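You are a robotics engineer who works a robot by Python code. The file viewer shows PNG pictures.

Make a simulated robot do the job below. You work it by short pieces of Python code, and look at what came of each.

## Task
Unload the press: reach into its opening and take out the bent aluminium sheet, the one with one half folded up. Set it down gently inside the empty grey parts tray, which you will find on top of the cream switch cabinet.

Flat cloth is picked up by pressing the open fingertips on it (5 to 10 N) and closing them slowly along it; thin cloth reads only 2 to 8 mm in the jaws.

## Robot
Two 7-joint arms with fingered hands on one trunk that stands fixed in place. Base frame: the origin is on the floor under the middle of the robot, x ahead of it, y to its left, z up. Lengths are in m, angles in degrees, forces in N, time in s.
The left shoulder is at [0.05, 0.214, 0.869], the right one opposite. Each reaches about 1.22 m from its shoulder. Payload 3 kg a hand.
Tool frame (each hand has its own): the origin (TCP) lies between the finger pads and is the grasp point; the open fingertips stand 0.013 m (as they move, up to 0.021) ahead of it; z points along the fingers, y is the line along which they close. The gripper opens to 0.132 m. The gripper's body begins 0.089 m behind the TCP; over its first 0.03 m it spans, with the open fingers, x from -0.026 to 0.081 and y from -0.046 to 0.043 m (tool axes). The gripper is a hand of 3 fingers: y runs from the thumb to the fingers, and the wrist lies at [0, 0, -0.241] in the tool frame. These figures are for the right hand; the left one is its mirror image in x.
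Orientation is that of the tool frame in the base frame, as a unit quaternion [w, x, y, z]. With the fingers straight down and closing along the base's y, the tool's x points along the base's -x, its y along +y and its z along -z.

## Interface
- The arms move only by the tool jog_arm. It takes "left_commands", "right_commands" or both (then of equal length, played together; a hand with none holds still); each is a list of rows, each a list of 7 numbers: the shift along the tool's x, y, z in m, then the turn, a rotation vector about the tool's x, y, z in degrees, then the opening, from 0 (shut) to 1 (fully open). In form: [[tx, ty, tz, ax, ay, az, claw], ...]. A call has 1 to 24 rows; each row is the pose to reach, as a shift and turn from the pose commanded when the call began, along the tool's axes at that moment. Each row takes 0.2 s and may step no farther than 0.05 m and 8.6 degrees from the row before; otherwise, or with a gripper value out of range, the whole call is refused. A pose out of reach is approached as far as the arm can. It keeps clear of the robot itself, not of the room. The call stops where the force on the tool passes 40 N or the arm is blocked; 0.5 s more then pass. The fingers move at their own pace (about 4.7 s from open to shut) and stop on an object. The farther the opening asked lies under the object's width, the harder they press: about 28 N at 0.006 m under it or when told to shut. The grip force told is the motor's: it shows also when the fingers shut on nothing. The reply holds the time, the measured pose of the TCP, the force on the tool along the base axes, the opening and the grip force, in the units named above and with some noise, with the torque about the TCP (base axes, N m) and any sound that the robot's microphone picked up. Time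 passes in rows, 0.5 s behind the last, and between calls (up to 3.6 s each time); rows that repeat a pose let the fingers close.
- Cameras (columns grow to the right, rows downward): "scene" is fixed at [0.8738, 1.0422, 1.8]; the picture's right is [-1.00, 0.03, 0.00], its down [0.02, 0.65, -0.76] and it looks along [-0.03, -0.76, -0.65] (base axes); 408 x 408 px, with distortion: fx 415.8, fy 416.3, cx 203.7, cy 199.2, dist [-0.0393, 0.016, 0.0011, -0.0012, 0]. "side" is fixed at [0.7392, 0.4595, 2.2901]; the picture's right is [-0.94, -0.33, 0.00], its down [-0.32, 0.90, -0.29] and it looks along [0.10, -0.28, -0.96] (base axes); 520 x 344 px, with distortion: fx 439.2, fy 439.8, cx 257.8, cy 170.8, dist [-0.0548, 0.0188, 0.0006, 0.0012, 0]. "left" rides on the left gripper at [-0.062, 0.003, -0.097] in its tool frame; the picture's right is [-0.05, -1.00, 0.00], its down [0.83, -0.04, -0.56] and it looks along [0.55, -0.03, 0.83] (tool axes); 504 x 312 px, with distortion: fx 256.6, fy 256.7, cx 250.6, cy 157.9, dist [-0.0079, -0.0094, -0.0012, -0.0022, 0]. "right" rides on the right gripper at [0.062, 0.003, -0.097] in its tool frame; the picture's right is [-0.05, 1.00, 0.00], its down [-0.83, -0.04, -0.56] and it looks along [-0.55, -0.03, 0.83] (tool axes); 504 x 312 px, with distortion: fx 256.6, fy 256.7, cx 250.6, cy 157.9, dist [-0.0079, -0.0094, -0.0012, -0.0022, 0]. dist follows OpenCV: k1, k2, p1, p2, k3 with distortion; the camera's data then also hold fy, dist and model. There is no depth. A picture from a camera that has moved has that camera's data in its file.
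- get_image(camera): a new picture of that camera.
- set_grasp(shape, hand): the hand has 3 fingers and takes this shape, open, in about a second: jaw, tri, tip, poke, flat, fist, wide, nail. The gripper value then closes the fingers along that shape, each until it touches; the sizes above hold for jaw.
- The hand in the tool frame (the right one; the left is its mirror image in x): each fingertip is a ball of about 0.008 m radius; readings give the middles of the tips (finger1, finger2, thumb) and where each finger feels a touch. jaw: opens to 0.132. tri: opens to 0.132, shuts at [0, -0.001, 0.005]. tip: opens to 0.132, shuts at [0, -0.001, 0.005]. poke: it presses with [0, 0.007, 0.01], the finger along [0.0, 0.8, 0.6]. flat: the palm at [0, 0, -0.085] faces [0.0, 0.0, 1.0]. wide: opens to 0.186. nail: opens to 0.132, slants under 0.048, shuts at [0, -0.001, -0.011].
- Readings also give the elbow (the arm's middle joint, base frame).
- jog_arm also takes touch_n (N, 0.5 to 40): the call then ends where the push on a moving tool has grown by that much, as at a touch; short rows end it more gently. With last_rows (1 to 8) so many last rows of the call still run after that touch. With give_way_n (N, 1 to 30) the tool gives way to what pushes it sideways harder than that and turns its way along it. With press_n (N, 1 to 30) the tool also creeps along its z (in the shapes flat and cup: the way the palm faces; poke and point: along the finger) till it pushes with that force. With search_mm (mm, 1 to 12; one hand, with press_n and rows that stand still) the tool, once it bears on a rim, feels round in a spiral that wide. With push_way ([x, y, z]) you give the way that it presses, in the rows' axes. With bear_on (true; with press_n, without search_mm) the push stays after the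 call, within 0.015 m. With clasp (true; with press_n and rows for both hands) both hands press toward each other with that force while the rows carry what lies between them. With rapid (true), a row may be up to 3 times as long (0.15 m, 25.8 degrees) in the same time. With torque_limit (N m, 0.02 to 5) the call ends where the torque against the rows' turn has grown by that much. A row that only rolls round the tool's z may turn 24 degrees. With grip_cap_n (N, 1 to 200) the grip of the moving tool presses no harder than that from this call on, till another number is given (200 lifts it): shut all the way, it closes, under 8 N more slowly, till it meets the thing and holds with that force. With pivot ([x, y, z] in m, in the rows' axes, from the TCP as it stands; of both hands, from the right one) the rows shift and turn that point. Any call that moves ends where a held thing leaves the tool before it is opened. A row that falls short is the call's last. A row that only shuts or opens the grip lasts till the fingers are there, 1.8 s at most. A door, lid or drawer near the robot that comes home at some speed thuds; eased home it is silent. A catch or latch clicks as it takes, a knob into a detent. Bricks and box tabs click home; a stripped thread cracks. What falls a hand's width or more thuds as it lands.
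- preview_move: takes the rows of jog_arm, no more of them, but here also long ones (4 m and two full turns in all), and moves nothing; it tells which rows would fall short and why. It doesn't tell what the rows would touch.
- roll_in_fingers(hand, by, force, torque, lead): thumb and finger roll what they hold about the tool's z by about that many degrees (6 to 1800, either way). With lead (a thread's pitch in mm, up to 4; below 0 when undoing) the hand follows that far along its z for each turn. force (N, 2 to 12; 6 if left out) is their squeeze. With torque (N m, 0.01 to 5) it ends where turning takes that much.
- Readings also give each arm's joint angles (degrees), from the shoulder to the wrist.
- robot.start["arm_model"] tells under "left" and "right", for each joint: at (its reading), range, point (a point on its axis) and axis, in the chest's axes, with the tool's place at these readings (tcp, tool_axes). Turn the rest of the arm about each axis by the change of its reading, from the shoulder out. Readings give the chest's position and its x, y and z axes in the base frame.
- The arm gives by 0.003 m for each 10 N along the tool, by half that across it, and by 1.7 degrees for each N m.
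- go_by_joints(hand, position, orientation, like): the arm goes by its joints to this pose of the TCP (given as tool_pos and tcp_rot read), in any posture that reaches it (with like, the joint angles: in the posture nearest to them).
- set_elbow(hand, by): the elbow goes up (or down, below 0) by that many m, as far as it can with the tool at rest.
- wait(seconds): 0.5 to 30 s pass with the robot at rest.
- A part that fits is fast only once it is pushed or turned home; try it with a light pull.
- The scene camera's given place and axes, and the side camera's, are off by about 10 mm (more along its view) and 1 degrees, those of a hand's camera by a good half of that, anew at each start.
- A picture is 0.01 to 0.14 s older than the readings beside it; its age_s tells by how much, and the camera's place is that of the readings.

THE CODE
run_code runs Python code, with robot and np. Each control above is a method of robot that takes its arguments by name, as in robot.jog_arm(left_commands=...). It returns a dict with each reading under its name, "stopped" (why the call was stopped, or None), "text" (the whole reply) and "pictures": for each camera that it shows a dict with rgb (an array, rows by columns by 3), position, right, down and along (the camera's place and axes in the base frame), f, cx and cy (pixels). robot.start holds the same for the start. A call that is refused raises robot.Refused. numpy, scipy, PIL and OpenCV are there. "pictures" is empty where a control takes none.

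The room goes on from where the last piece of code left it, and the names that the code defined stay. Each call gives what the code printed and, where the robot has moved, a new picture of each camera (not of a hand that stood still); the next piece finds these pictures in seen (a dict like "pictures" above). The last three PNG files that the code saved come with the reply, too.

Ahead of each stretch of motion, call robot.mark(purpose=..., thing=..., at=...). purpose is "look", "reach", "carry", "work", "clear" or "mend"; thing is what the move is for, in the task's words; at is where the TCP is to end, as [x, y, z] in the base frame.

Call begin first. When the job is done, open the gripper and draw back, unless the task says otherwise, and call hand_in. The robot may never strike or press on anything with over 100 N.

Request:
begin()

```text
The code runs in /workdir/runs/start0.
time: 0.0
left_tool_pos: [0.558, 0.2142, 1.1598]
left_tcp_rot: [0.0, 0.0, 1.0, -0.001]
left_wrist_force: [0.1, -0.5, 1.1]
left_moment: [-0.02, -0.01, 0.0]
left_finger_gap: 0.1316
left_finger_force: 0.0
left_shape: jaw
left_fingertips: [[-0.0114, 0.0739, 0.0051], [0.0117, 0.0739, 0.005], [-0.0001, -0.0752, 0.0039]]
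left_joint angles: [-2.2, 5.9, 1.3, 15.4, -2.5, 33.6, 90.9]
left_elbow: [0.31, 0.218, 1.4652]
right_tool_pos: [0.5598, -0.214, 1.1597]
right_tcp_rot: [0.0, 0.0, 1.0, 0.0]
right_wrist_force: [-0.2, 0.3, -0.2]
right_moment: [-0.02, 0.01, -0.06]
right_finger_gap: 0.1317
right_finger_force: 0.1
right_shape: jaw
right_fingertips: [[0.0119, 0.0741, 0.0051], [-0.0115, 0.074, 0.0043], [0.0004, -0.0753, 0.0034]]
right_joint angles: [-2.9, 5.9, 1.7, 15.4, -3.4, 33.6, -88.8]
right_elbow: [0.3091, -0.2191, 1.4666]
chest position: [0.0001, -0.0009, 0.9538]
chest axes: [[1.0, 0.0, 0.0], [0.0, 1.0, 0.0], [0.0, 0.0, 1.0]]
at 0 s; pictures: scene, right, left, side
```

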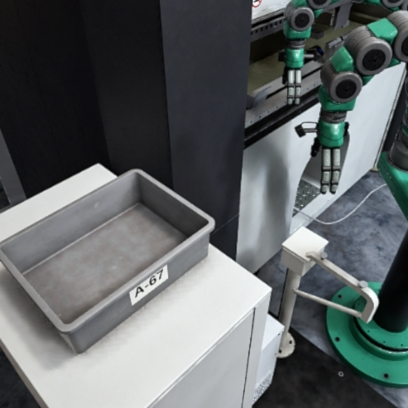

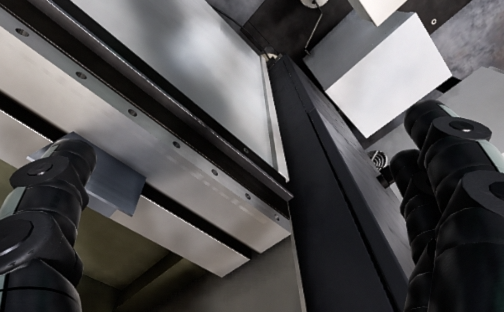

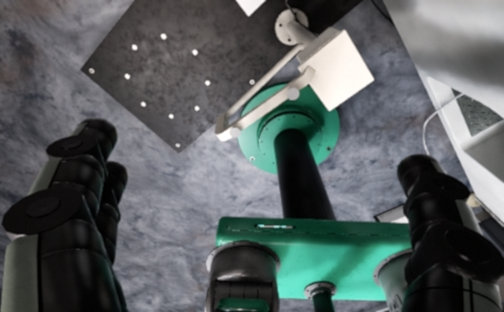

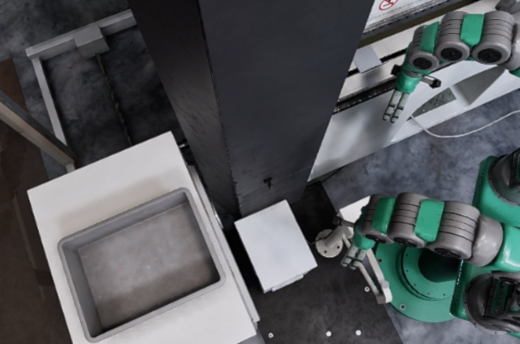

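```python
from PIL import Image
import cv2, json
S=robot.start
for k,v in S.items():
    if k not in('pictures','text'): print(k,v)
P=S['pictures']
for k,p in P.items():
    print(k,{a:b for a,b in p.items() if a!='rgb'})
def up(p,name,s=3,box=None):
    im=Image.fromarray(np.asarray(p['rgb']).astype(np.uint8))
    if box: im=im.crop(box)
    im=im.resize((int(im.width*s),int(im.height*s)),Image.LANCZOS); im.save(name)
up(P['scene'],'scene.png',3);up(P['side'],'side.png',3);up(P['right'],'right.png',3)
```

```text
stopped None
time 0.0
left_tool_pos [0.558, 0.2142, 1.1598]
left_tcp_rot [0.0, 0.0, 1.0, -0.001]
left_wrist_force [0.1, -0.5, 1.1]
left_moment [-0.02, -0.01, 0.0]
left_finger_gap 0.1316
left_finger_force 0.0
left_shape jaw
left_fingertips [[-0.0114, 0.0739, 0.0051], [0.0117, 0.0739, 0.005], [-0.0001, -0.0752, 0.0039]]
left_joint angles [-2.2, 5.9, 1.3, 15.4, -2.5, 33.6, 90.9]
left_elbow [0.31, 0.218, 1.4652]
right_tool_pos [0.5598, -0.214, 1.1597]
right_tcp_rot [0.0, 0.0, 1.0, 0.0]
right_wrist_force [-0.2, 0.3, -0.2]
right_moment [-0.02, 0.01, -0.06]
right_finger_gap 0.1317
right_finger_force 0.1
right_shape jaw
right_fingertips [[0.0119, 0.0741, 0.0051], [-0.0115, 0.074, 0.0043], [0.0004, -0.0753, 0.0034]]
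right_joint angles [-2.9, 5.9, 1.7, 15.4, -3.4, 33.6, -88.8]
right_elbow [0.3091, -0.2191, 1.4666]
chest position [0.0001, -0.0009, 0.9538]
chest axes [[1.0, 0.0, 0.0], [0.0, 1.0, 0.0], [0.0, 0.0, 1.0]]
arm_model {'left': {'at': [-2.16, 5.89, 1.29, 15.4, -2.49, 33.57, 90.9], 'range': [[-141.0, 141.0], [-24.0, 37.0], [-36.0, 36.0], [-17.0, 37.0], [-164.0, 164.0], [-39.0, 39.0], [-172.0, 172.0]], 'point': [[0.05, 0.2138, -0.085], [0.0732, 0.2129, 0.1495], [0.1193, 0.2128, 0.2939], [0.3086, 0.2177, 0.5129], [0.383, 0.2165, 0.5269], [0.559, 0.2137, 0.4465], [0.559, 0.2137, 0.3865]], 'axis': [[0.0, 0.0, 1.0], [0.113, 2.9979, 0.0], [-1.9042, 0.0718, 0.6074], [0.0961, 3.9952, -0.1711], [-0.9825, 0.0157, -0.1857], [0.0479, 2.9996, -0.0002], [0.0003, 0.0001, 1.0]], 'slides': [False, False, False, False, False, False, False], 'tcp': [0.5589, 0.2136, 0.2052], 'tool_axes': [[-1.0, 0.0003, 0.0003], [0.0003, 1.0, -0.0001], [-0.0003, -0.0001, -1.0]]}, 'right': {'at': [-2.91, 5.89, 1.74, 15.39, -3.38, 33.58, -88.78], 'range': [[-141.0, 141.0], [-24.0, 37.0], [-36.0, 36.0], [-17.0, 37.0], [-164.0, 164.0], [-39.0, 39.0], [-172.0, 172.0]], 'point': [[0.05, -0.2137, -0.085], [0.0732, -0.2126, 0.1495], [0.1192, -0.2125, 0.2939], [0.3086, -0.2191, 0.5128], [0.383, -0.2175, 0.5269], [0.559, -0.2138, 0.4466], [0.559, -0.2138, 0.3866]], 'axis': [[0.0, 0.0, -1.0], [-0.1523, 2.9961, 0.0], [1.9033, 0.0968, -0.6068], [-0.1291, 3.9912, 0.2316], [0.9823, 0.021, 0.1864], [-0.064, 2.9993, 0.0], [0.0, 0.0, -1.0]], 'slides': [False, False, False, False, False, False, False], 'tcp': [0.559, -0.2138, 0.2052], 'tool_axes': [[-1.0, 0.0, 0.0], [0.0, 1.0, 0.0], [0.0, 0.0, -1.0]]}}
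scene {'position': array([0.8738, 1.0422, 1.8   ]), 'right': array([-0.9994,  0.034 ,  0.    ]), 'down': array([ 0.0222,  0.6514, -0.7584]), 'along': array([-0.0258, -0.7579, -0.6518]), 'f': 415.8, 'cx': 203.7, 'cy': 199.2, 'fy': 416.3, 'dist': array([-0.0393,  0.016 ,  0.0011, -0.0012,  0.    ]), 'model': 'radial', 'age_s': 0.076}
right {'position': array([ 0.4958, -0.2105,  1.2573]), 'right': array([ 0.0515,  0.9987, -0.    ]), 'down': array([ 0.8312, -0.0429,  0.5543]), 'along': array([ 0.5535, -0.0286, -0.8323]), 'f': 256.6, 'cx': 250.6, 'cy': 157.9, 'fy': 256.7, 'dist': array([-0.0079, -0.0094, -0.0012, -0.0022,  0.    ]), 'model': 'radial', 'age_s': 0.03}
left {'position': array([0.6214, 0.2171, 1.2564]), 'right': array([ 5.190e-02, -9.987e-01, -5.000e-04]), 'down': array([-0.8302, -0.0434,  0.5556]), 'along': array([-0.5549, -0.0284, -0.8315]), 'f': 256.6, 'cx': 250.6, 'cy': 157.9, 'fy': 256.7, 'dist': array([-0.0079, -0.0094, -0.0012, -0.0022,  0.    ]), 'model': 'radial', 'age_s': 0.048}
side {'position': array([0.7392, 0.4595, 2.2901]), 'right': array([-0.9432, -0.3321,  0.    ]), 'down': array([-0.3175,  0.9019, -0.2929]), 'along': array([ 0.0973, -0.2763, -0.9562]), 'f': 439.2, 'cx': 257.8, 'cy': 170.8, 'fy': 439.8, 'dist': array([-0.0548,  0.0188,  0.0006,  0.0012,  0.    ]), 'model': 'radial', 'age_s': 0.034}
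at 0 s; pictures: scene.png, side.png, right.png
```

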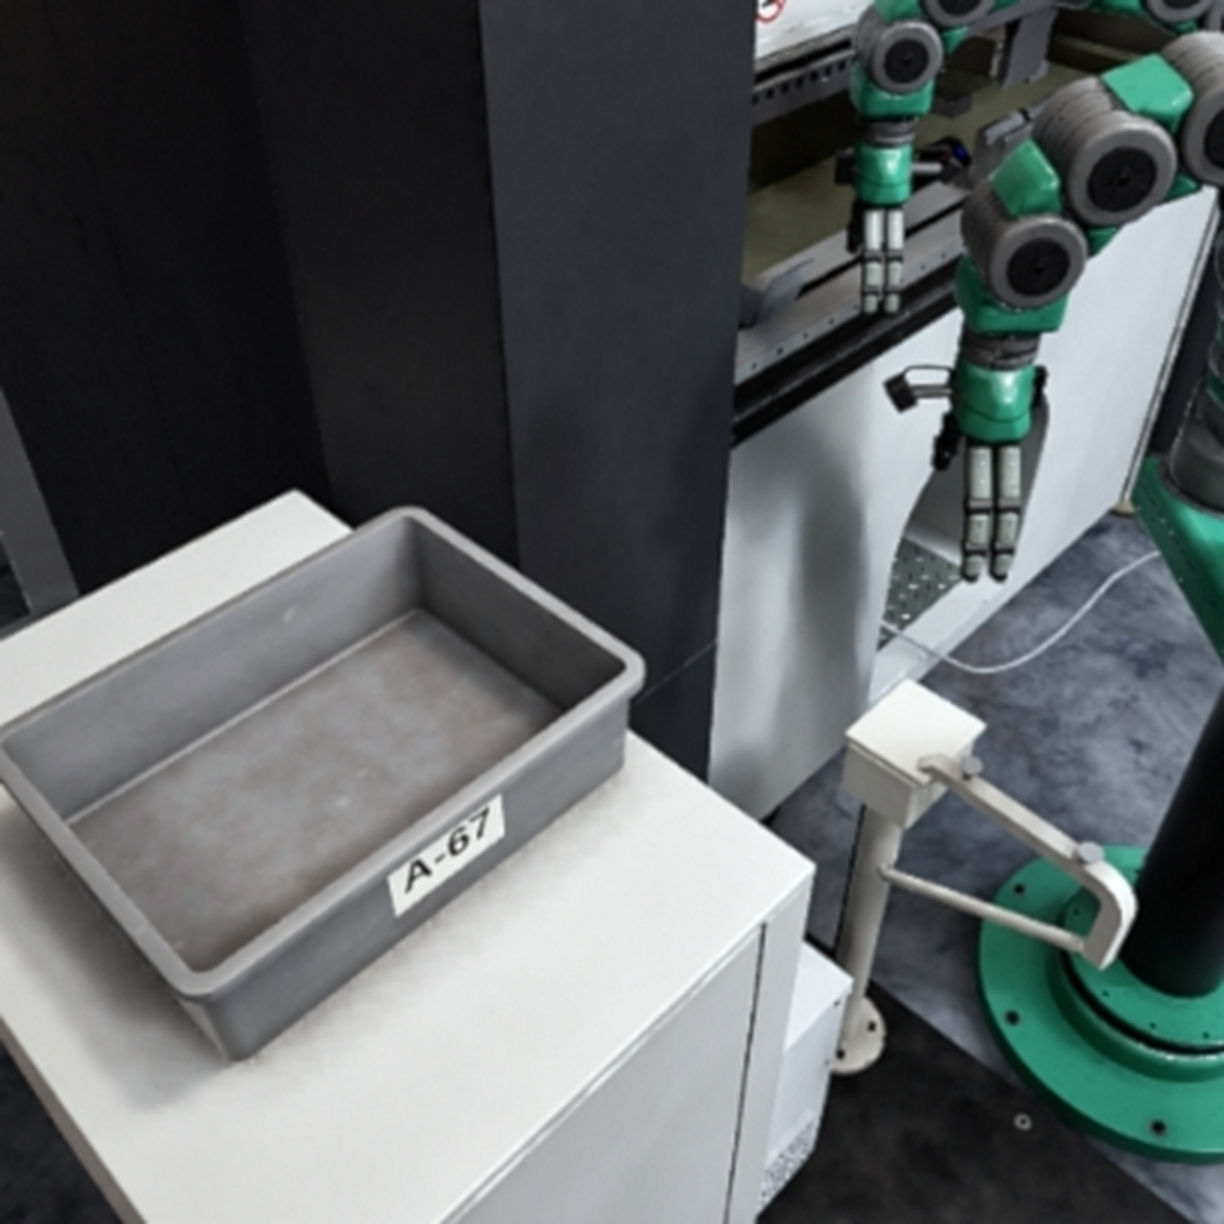

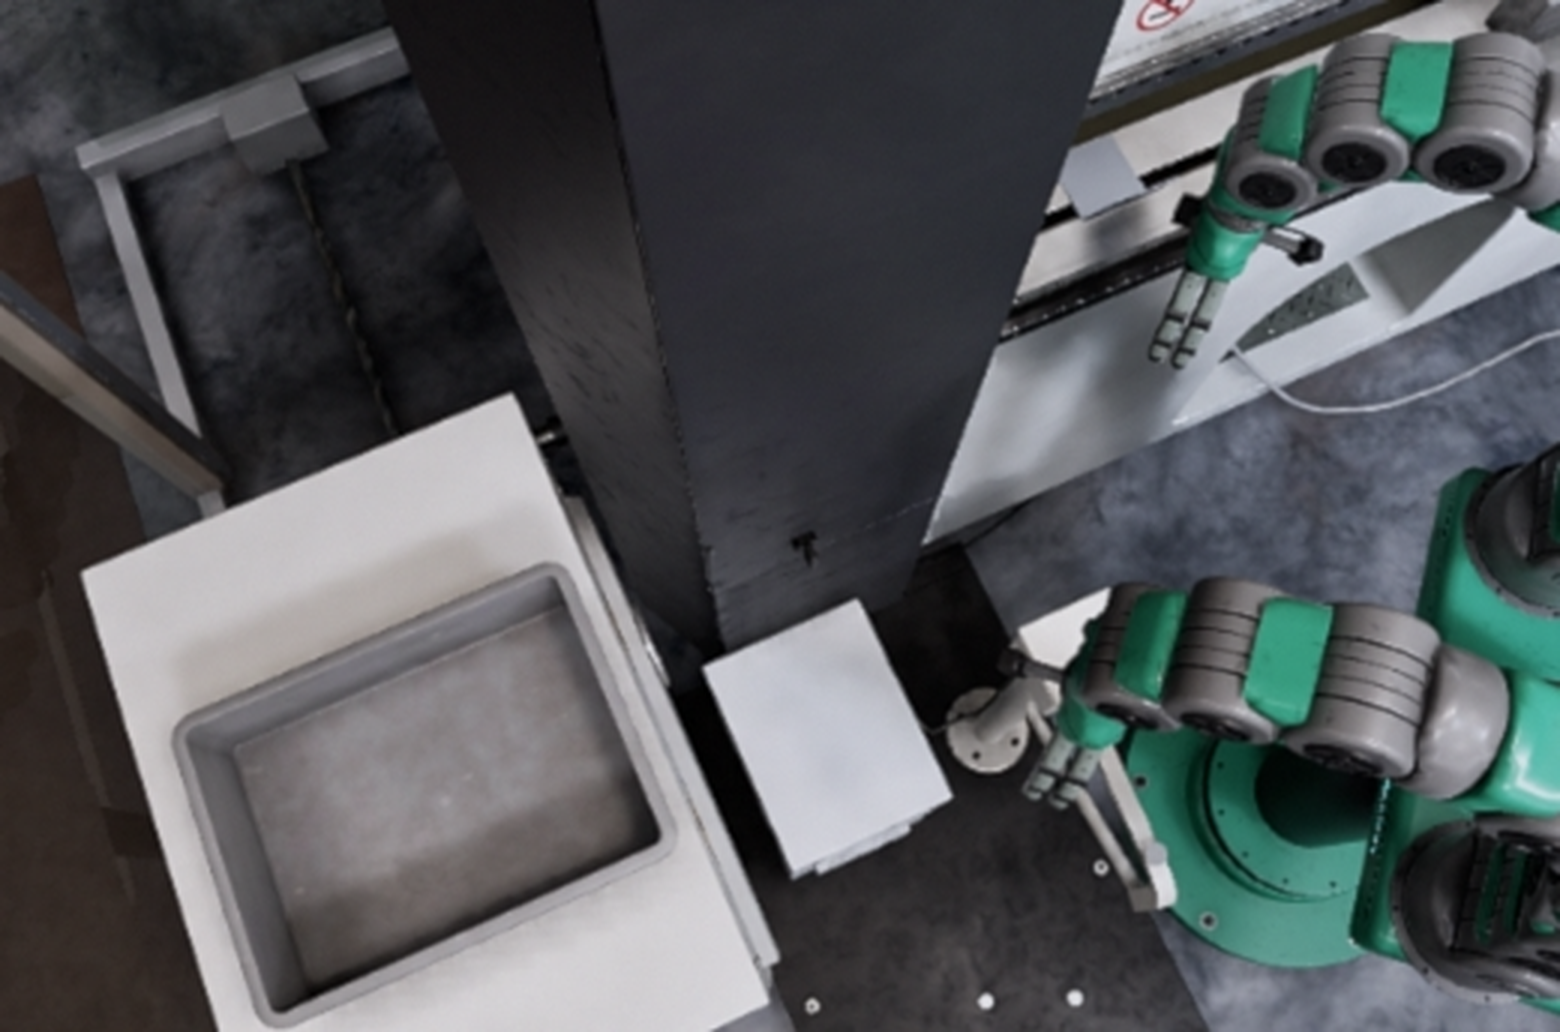

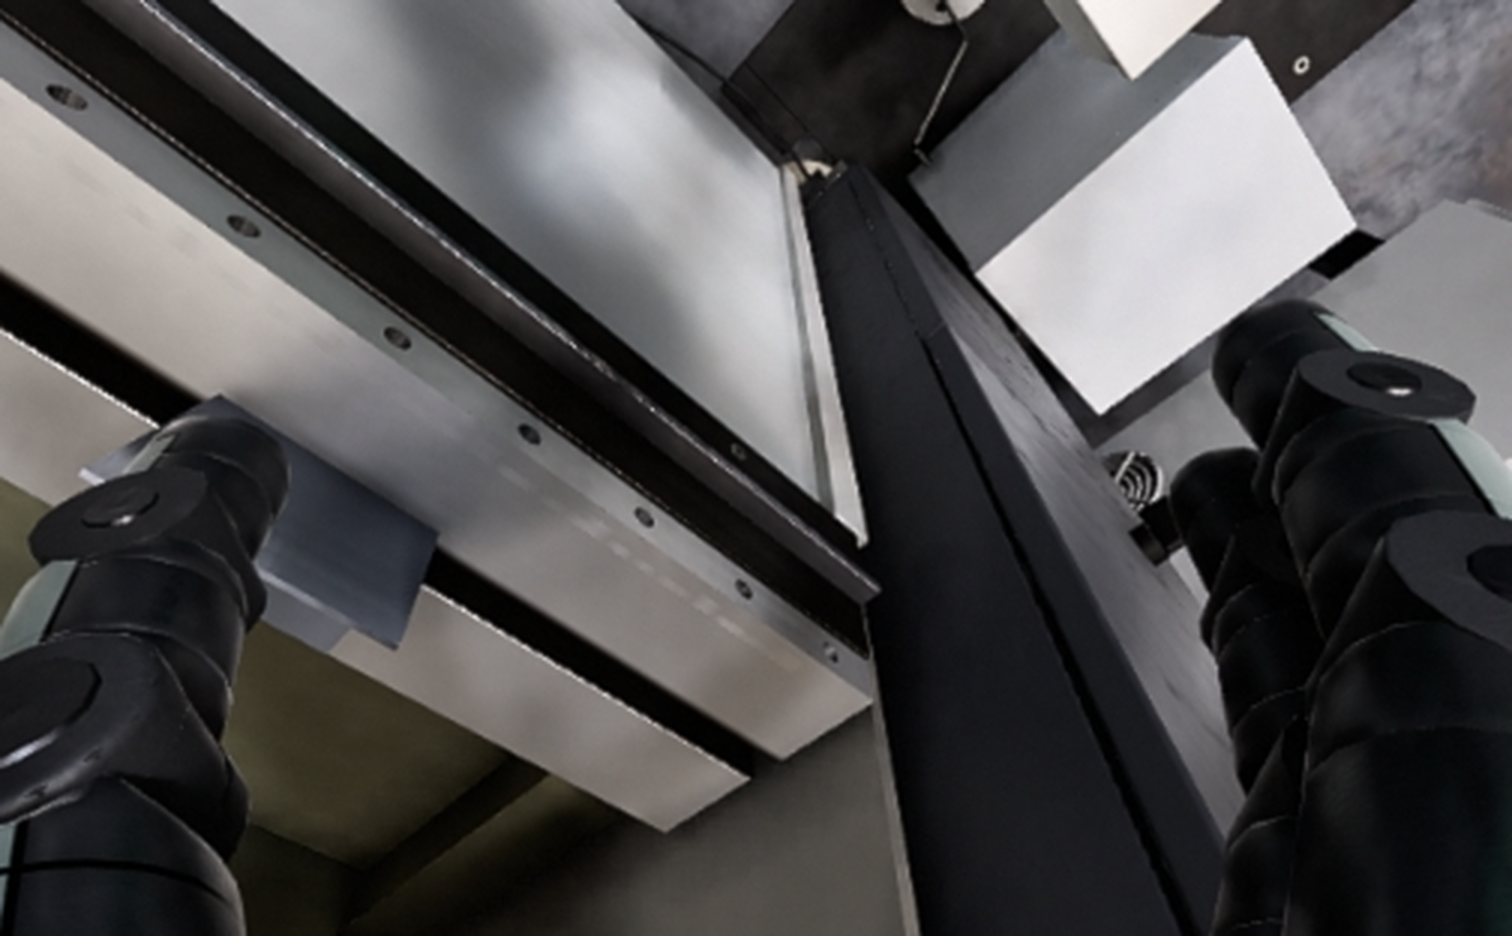

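```python
def grid(p,name,box,s=12,step=5,gain=1.0,gamma=1.0):
    a=np.asarray(p['rgb']).astype(float)
    a=np.clip(255*(a/255*gain)**gamma,0,255).astype(np.uint8)
    im=Image.fromarray(a).crop(box)
    im=np.array(im.resize((im.width*s,im.height*s),Image.BICUBIC))
    for x in range(box[0],box[2]):
        if x%step==0:
            X=int((x-box[0]+0.5)*s); cv2.line(im,(X,0),(X,10),(255,255,0),1); cv2.putText(im,str(x),(X-12,22),0,0.4,(255,255,0),1)
    for y in range(box[1],box[3]):
        if y%step==0:
            Y=int((y-box[1]+0.5)*s); cv2.line(im,(0,Y),(10,Y),(255,255,0),1); cv2.putText(im,str(y),(12,Y+4),0,0.4,(255,255,0),1)
    for x in range(box[0],box[2]):
        for y in range(box[1],box[3]):
            if x%step==0 and y%step==0:
                cv2.circle(im,(int((x-box[0]+0.5)*s),int((y-box[1]+0.5)*s)),1,(255,0,0),-1)
    Image.fromarray(im).save(name)
def avgimg(cam,n=6):
    ps=[robot.get_image(camera=cam)['pictures'][cam] for i in range(n)]
    p=dict(ps[-1]); p['rgb']=np.mean([np.asarray(q['rgb']).astype(float) for q in ps],0)
    return p
A={c:avgimg(c,4) for c in ['scene','side','right']}
grid(A['scene'],'a.png',(235,60,305,130),14,gamma=0.7)
grid(A['side'],'b.png',(335,25,405,95),14)
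grid(A['right'],'c.png',(10,110,170,240),8,10,gamma=0.8)
```

```text
at 0 s; pictures: a.png, b.png, c.png
```

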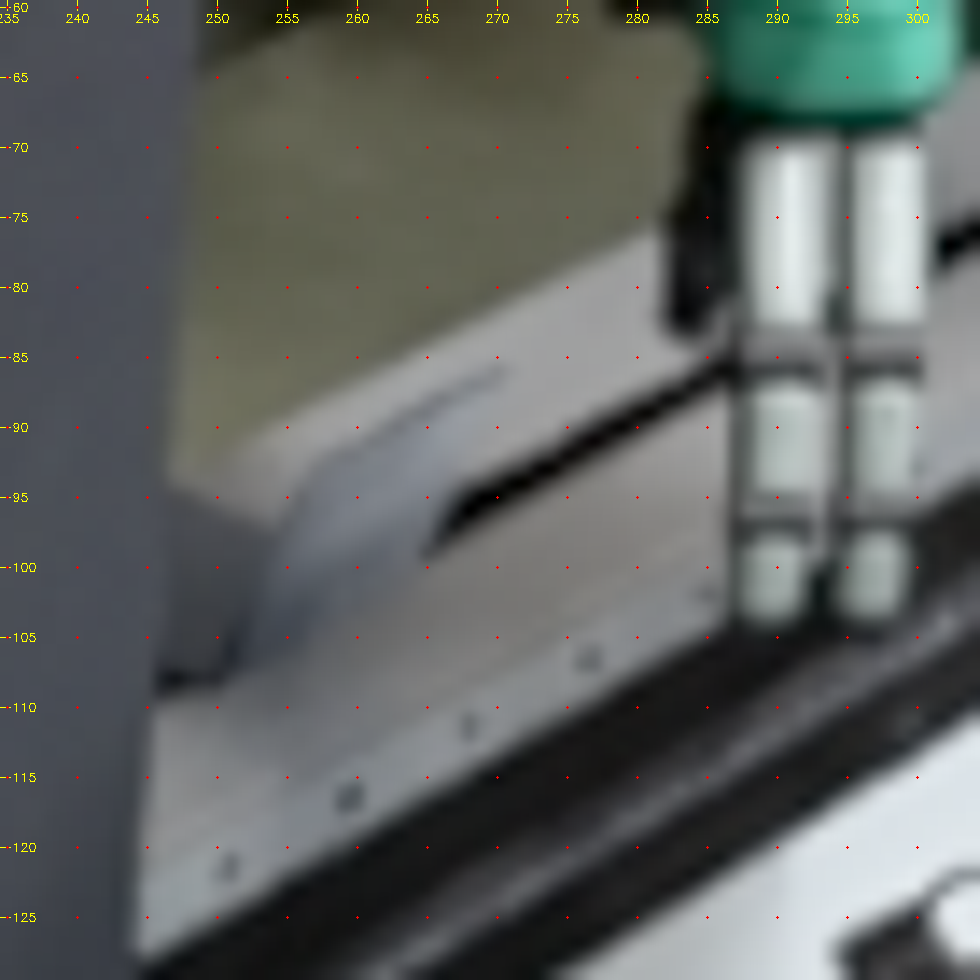

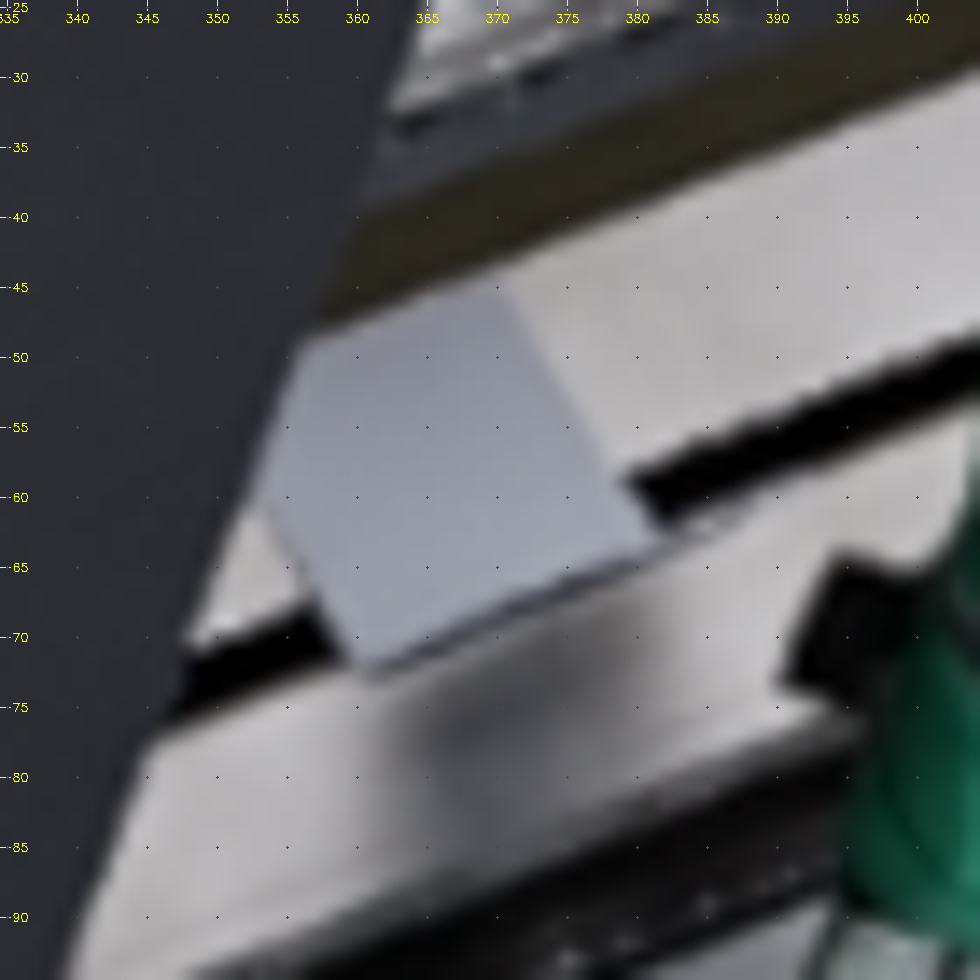

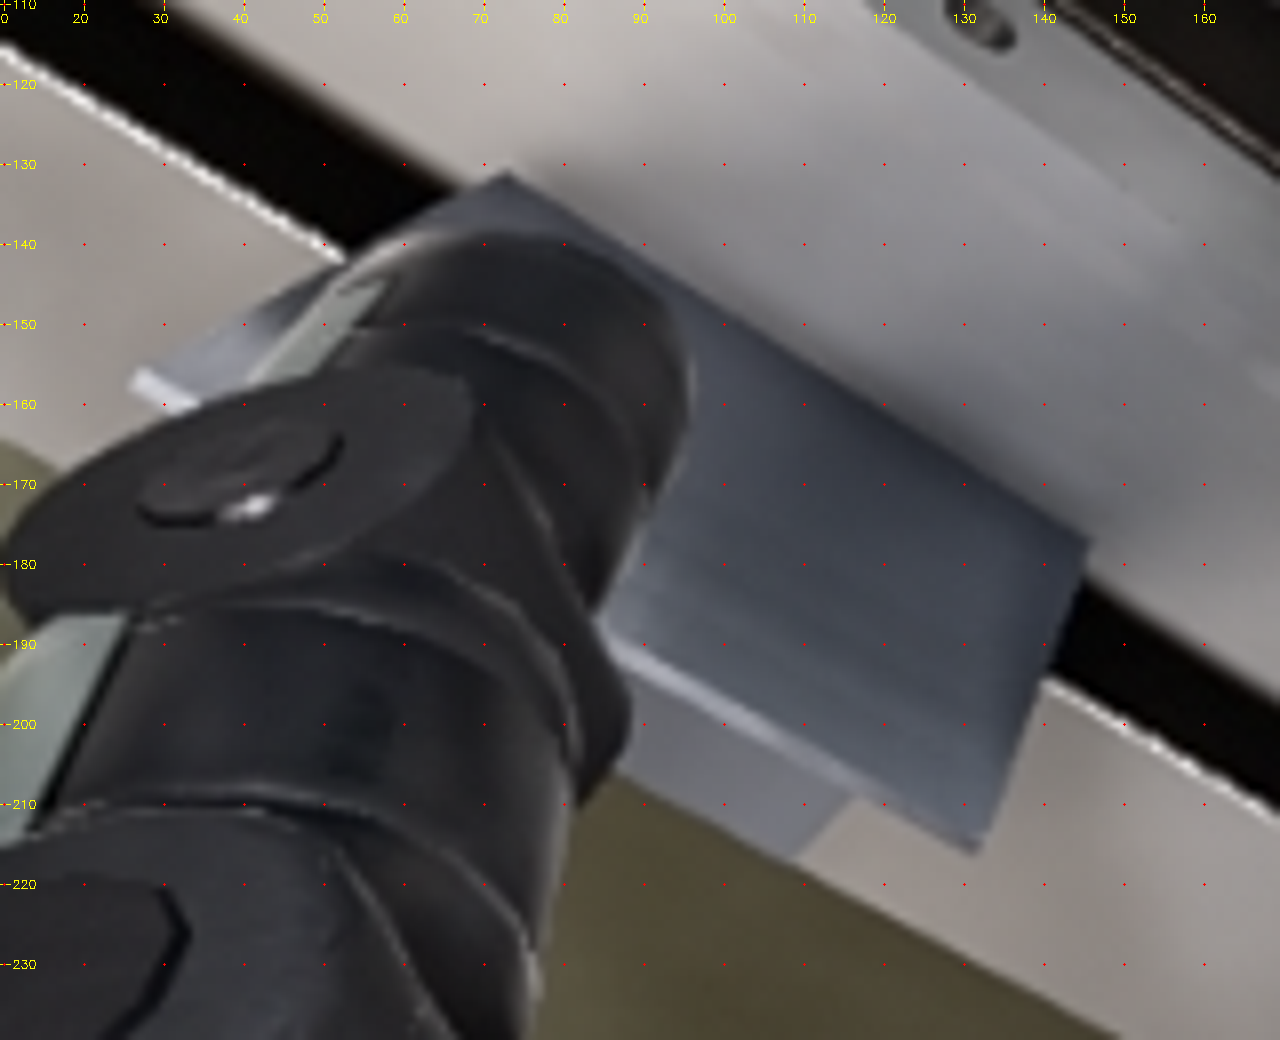

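```python
np.set_printoptions(precision=4,suppress=True)
def K(p): return np.array([[p['f'],0,p['cx']],[0,p.get('fy',p['f']),p['cy']],[0,0,1]])
def ray(p,uv):
    x=cv2.undistortPoints(np.array([[uv]],float),K(p),np.array(p['dist']))[0,0]
    d=x[0]*np.array(p['right'])+x[1]*np.array(p['down'])+np.array(p['along'])
    return np.array(p['position']),d/np.linalg.norm(d)
def proj(p,X):
    R=np.array([p['right'],p['down'],p['along']])
    c=(np.atleast_2d(X)-p['position'])@R.T
    return cv2.projectPoints(c,np.zeros(3),np.zeros(3),K(p),np.array(p['dist']))[0].reshape(-1,2)
def tri(*obs):
    M=np.zeros((3,3));b=np.zeros(3);rs=[]
    for p,uv in obs:
        o,d=ray(p,uv);rs.append((o,d));Q=np.eye(3)-np.outer(d,d);M+=Q;b+=Q@o
    X=np.linalg.solve(M,b)
    return X,np.array([np.linalg.norm(np.cross(X-o,d)) for o,d in rs])
def onz(p,uv,z):
    o,d=ray(p,uv);return o+d*(z-o[2])/d[2]
sc,sd,rt=A['scene'],A['side'],A['right']
print('topL',tri((sc,(257,93)),(rt,(131.5,216))), tri((sc,(257,93)),(rt,(131.5,216)),(sd,(366,71))))
print('topR',tri((sc,(271,85.7)),(rt,(26.5,157)),(sd,(388,61))))
print('baseL',tri((sc,(251.5,108)),(rt,(146,177)),(sd,(360.5,73))))
print('baseR',tri((sc,(265,99.5)),(rt,(73,131)),(sd,(382,63))))
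print('tray rim corners')
for a,b in [((411,507),(562,562)),((643,665),(676,850)),((190,998),(265,1028)),((-8,745),(172,722))]:
    print(tri((sc,(a[0]/3-.33,a[1]/3-.33)),(sd,(b[0]/3-.33,b[1]/3-.33))))
print('tray floor')
for a,b in [((416,608),(560,603)),((65,822),(238,745))]:
    print(tri((sc,(a[0]/3-.33,a[1]/3-.33)),(sd,(b[0]/3-.33,b[1]/3-.33))))
print('cabinet')
for a,b in [((296,488),(513,393)),((815,865),(768,1000))]:
    print(tri((sc,(a[0]/3-.33,a[1]/3-.33)),(sd,(b[0]/3-.33,b[1]/3-.33))))
for h in ['left','right']:
    from scipy.spatial.transform import Rotation as Rot
    q=S[h+'_tcp_rot'];R=Rot.from_quat(list(q[1:])+[q[0]])
    T=R.apply(S[h+'_fingertips'])+S[h+'_tool_pos']
    print(h,T,proj(sc,T),proj(sd,T))
grid(sc,'a.png',(230,0,408,210),6,10,gamma=0.7)
grid(sd,'b.png',(290,0,520,200),6,10,gamma=0.7)
up(P['left'],'c.png',3)
```

```text
topL (array([ 0.6364, -0.3094,  1.124 ]), array([0.0042, 0.0042])) (array([ 0.6435, -0.3007,  1.1204]), array([0.0117, 0.0108, 0.0188]))
topR (array([ 0.5863, -0.3479,  1.1271]), array([0.0098, 0.012 , 0.0184]))
baseL (array([ 0.6555, -0.3209,  1.0545]), array([0.0085, 0.0068, 0.0123]))
baseR (array([ 0.5989, -0.3691,  1.0636]), array([0.0081, 0.0084, 0.012 ]))
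tray rim corners
(array([1.0039, 0.2493, 1.2172]), array([0.0007, 0.0007]))
(array([0.8308, 0.438 , 1.2208]), array([0.0017, 0.0017]))
(array([1.0851, 0.6728, 1.209 ]), array([0.0007, 0.0007]))
(array([1.2587, 0.4828, 1.2068]), array([0.0026, 0.0026]))
tray floor
(array([1.0099, 0.2685, 1.1298]), array([0.002, 0.002]))
(array([1.2327, 0.4829, 1.1281]), array([0.0014, 0.0014]))
cabinet
(array([1.1332, 0.093 , 1.1269]), array([0.0008, 0.0008]))
(array([0.7204, 0.5263, 1.1155]), array([0.0015, 0.0015]))
left [[0.5694 0.2881 1.1546]
 [0.5463 0.2881 1.1547]
 [0.5581 0.139  1.1561]] [[319.0607 195.7196]
 [328.483  195.4856]
 [309.7251 159.3436]] [[342.9177 261.8355]
 [351.6105 264.8539]
 [362.938  209.0042]]
right [[ 0.5479 -0.1399  1.1546]
 [ 0.5713 -0.14    1.1554]
 [ 0.5594 -0.2893  1.1563]] [[292.8448 109.234 ]
 [285.6313 109.0845]
 [281.0802  87.9383]] [[392.3637 118.5587]
 [384.4441 115.8492]
 [401.0195  72.7777]]
at 0 s; pictures: a.png, b.png, c.png
```

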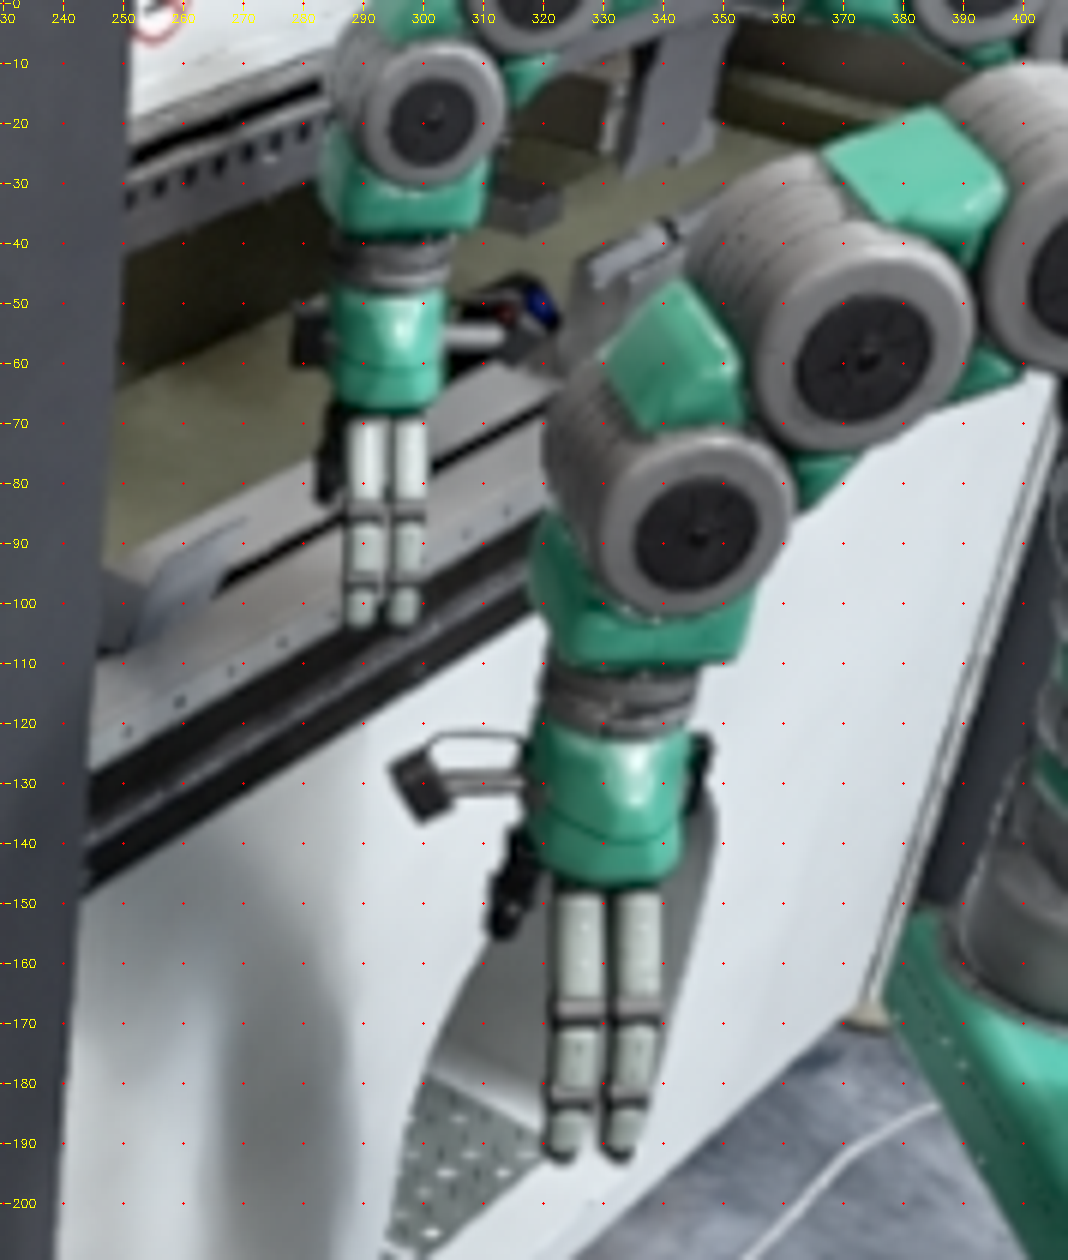

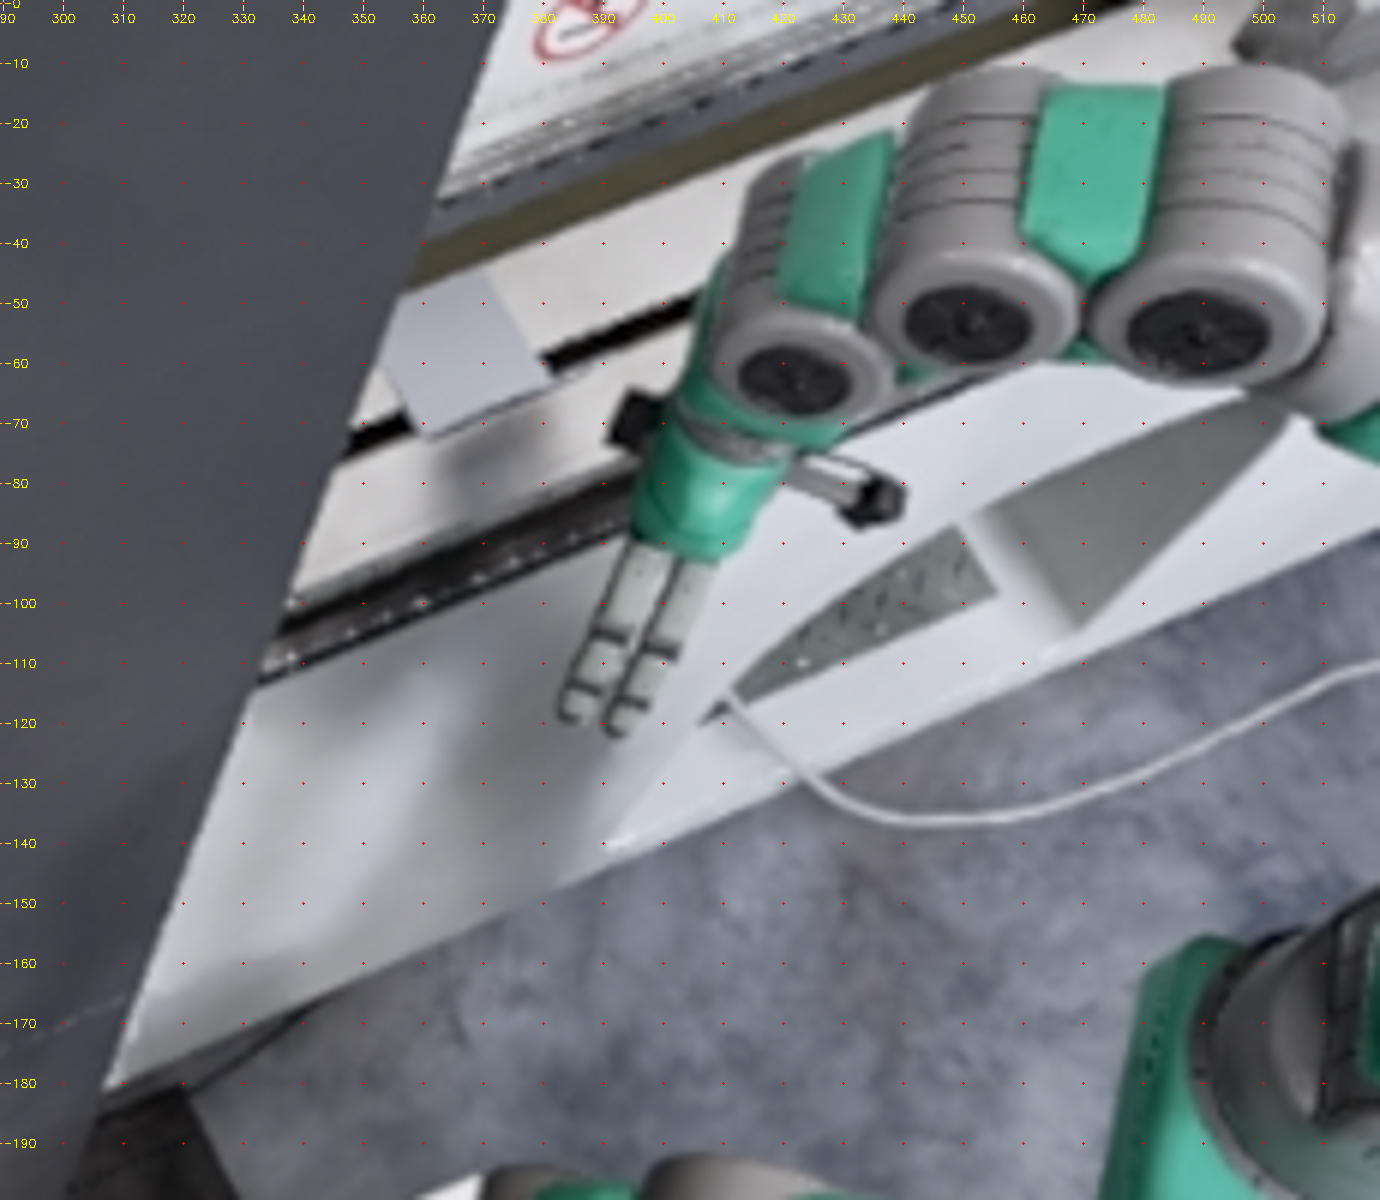

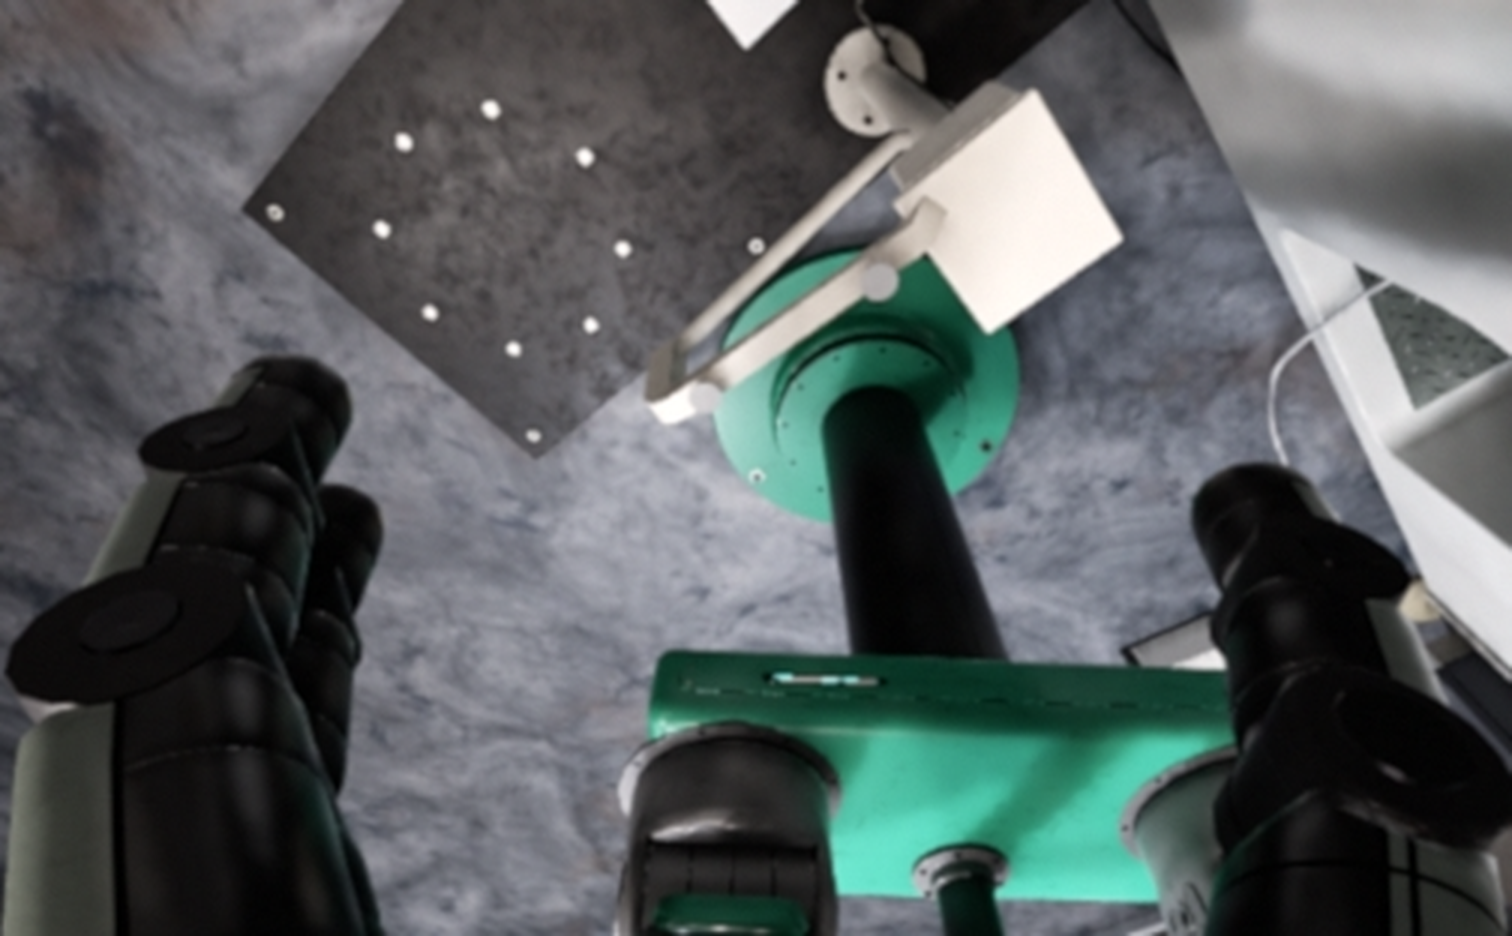

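```python
A['left']=lf=avgimg('left',4)
grid(sd,'a.png',(225,185,405,344),7,10)
grid(sc,'b.png',(245,215,395,400),7,10)
grid(rt,'c.png',(250,0,470,160),6,10)
```

```text
at 0 s; pictures: a.png, b.png, c.png
```

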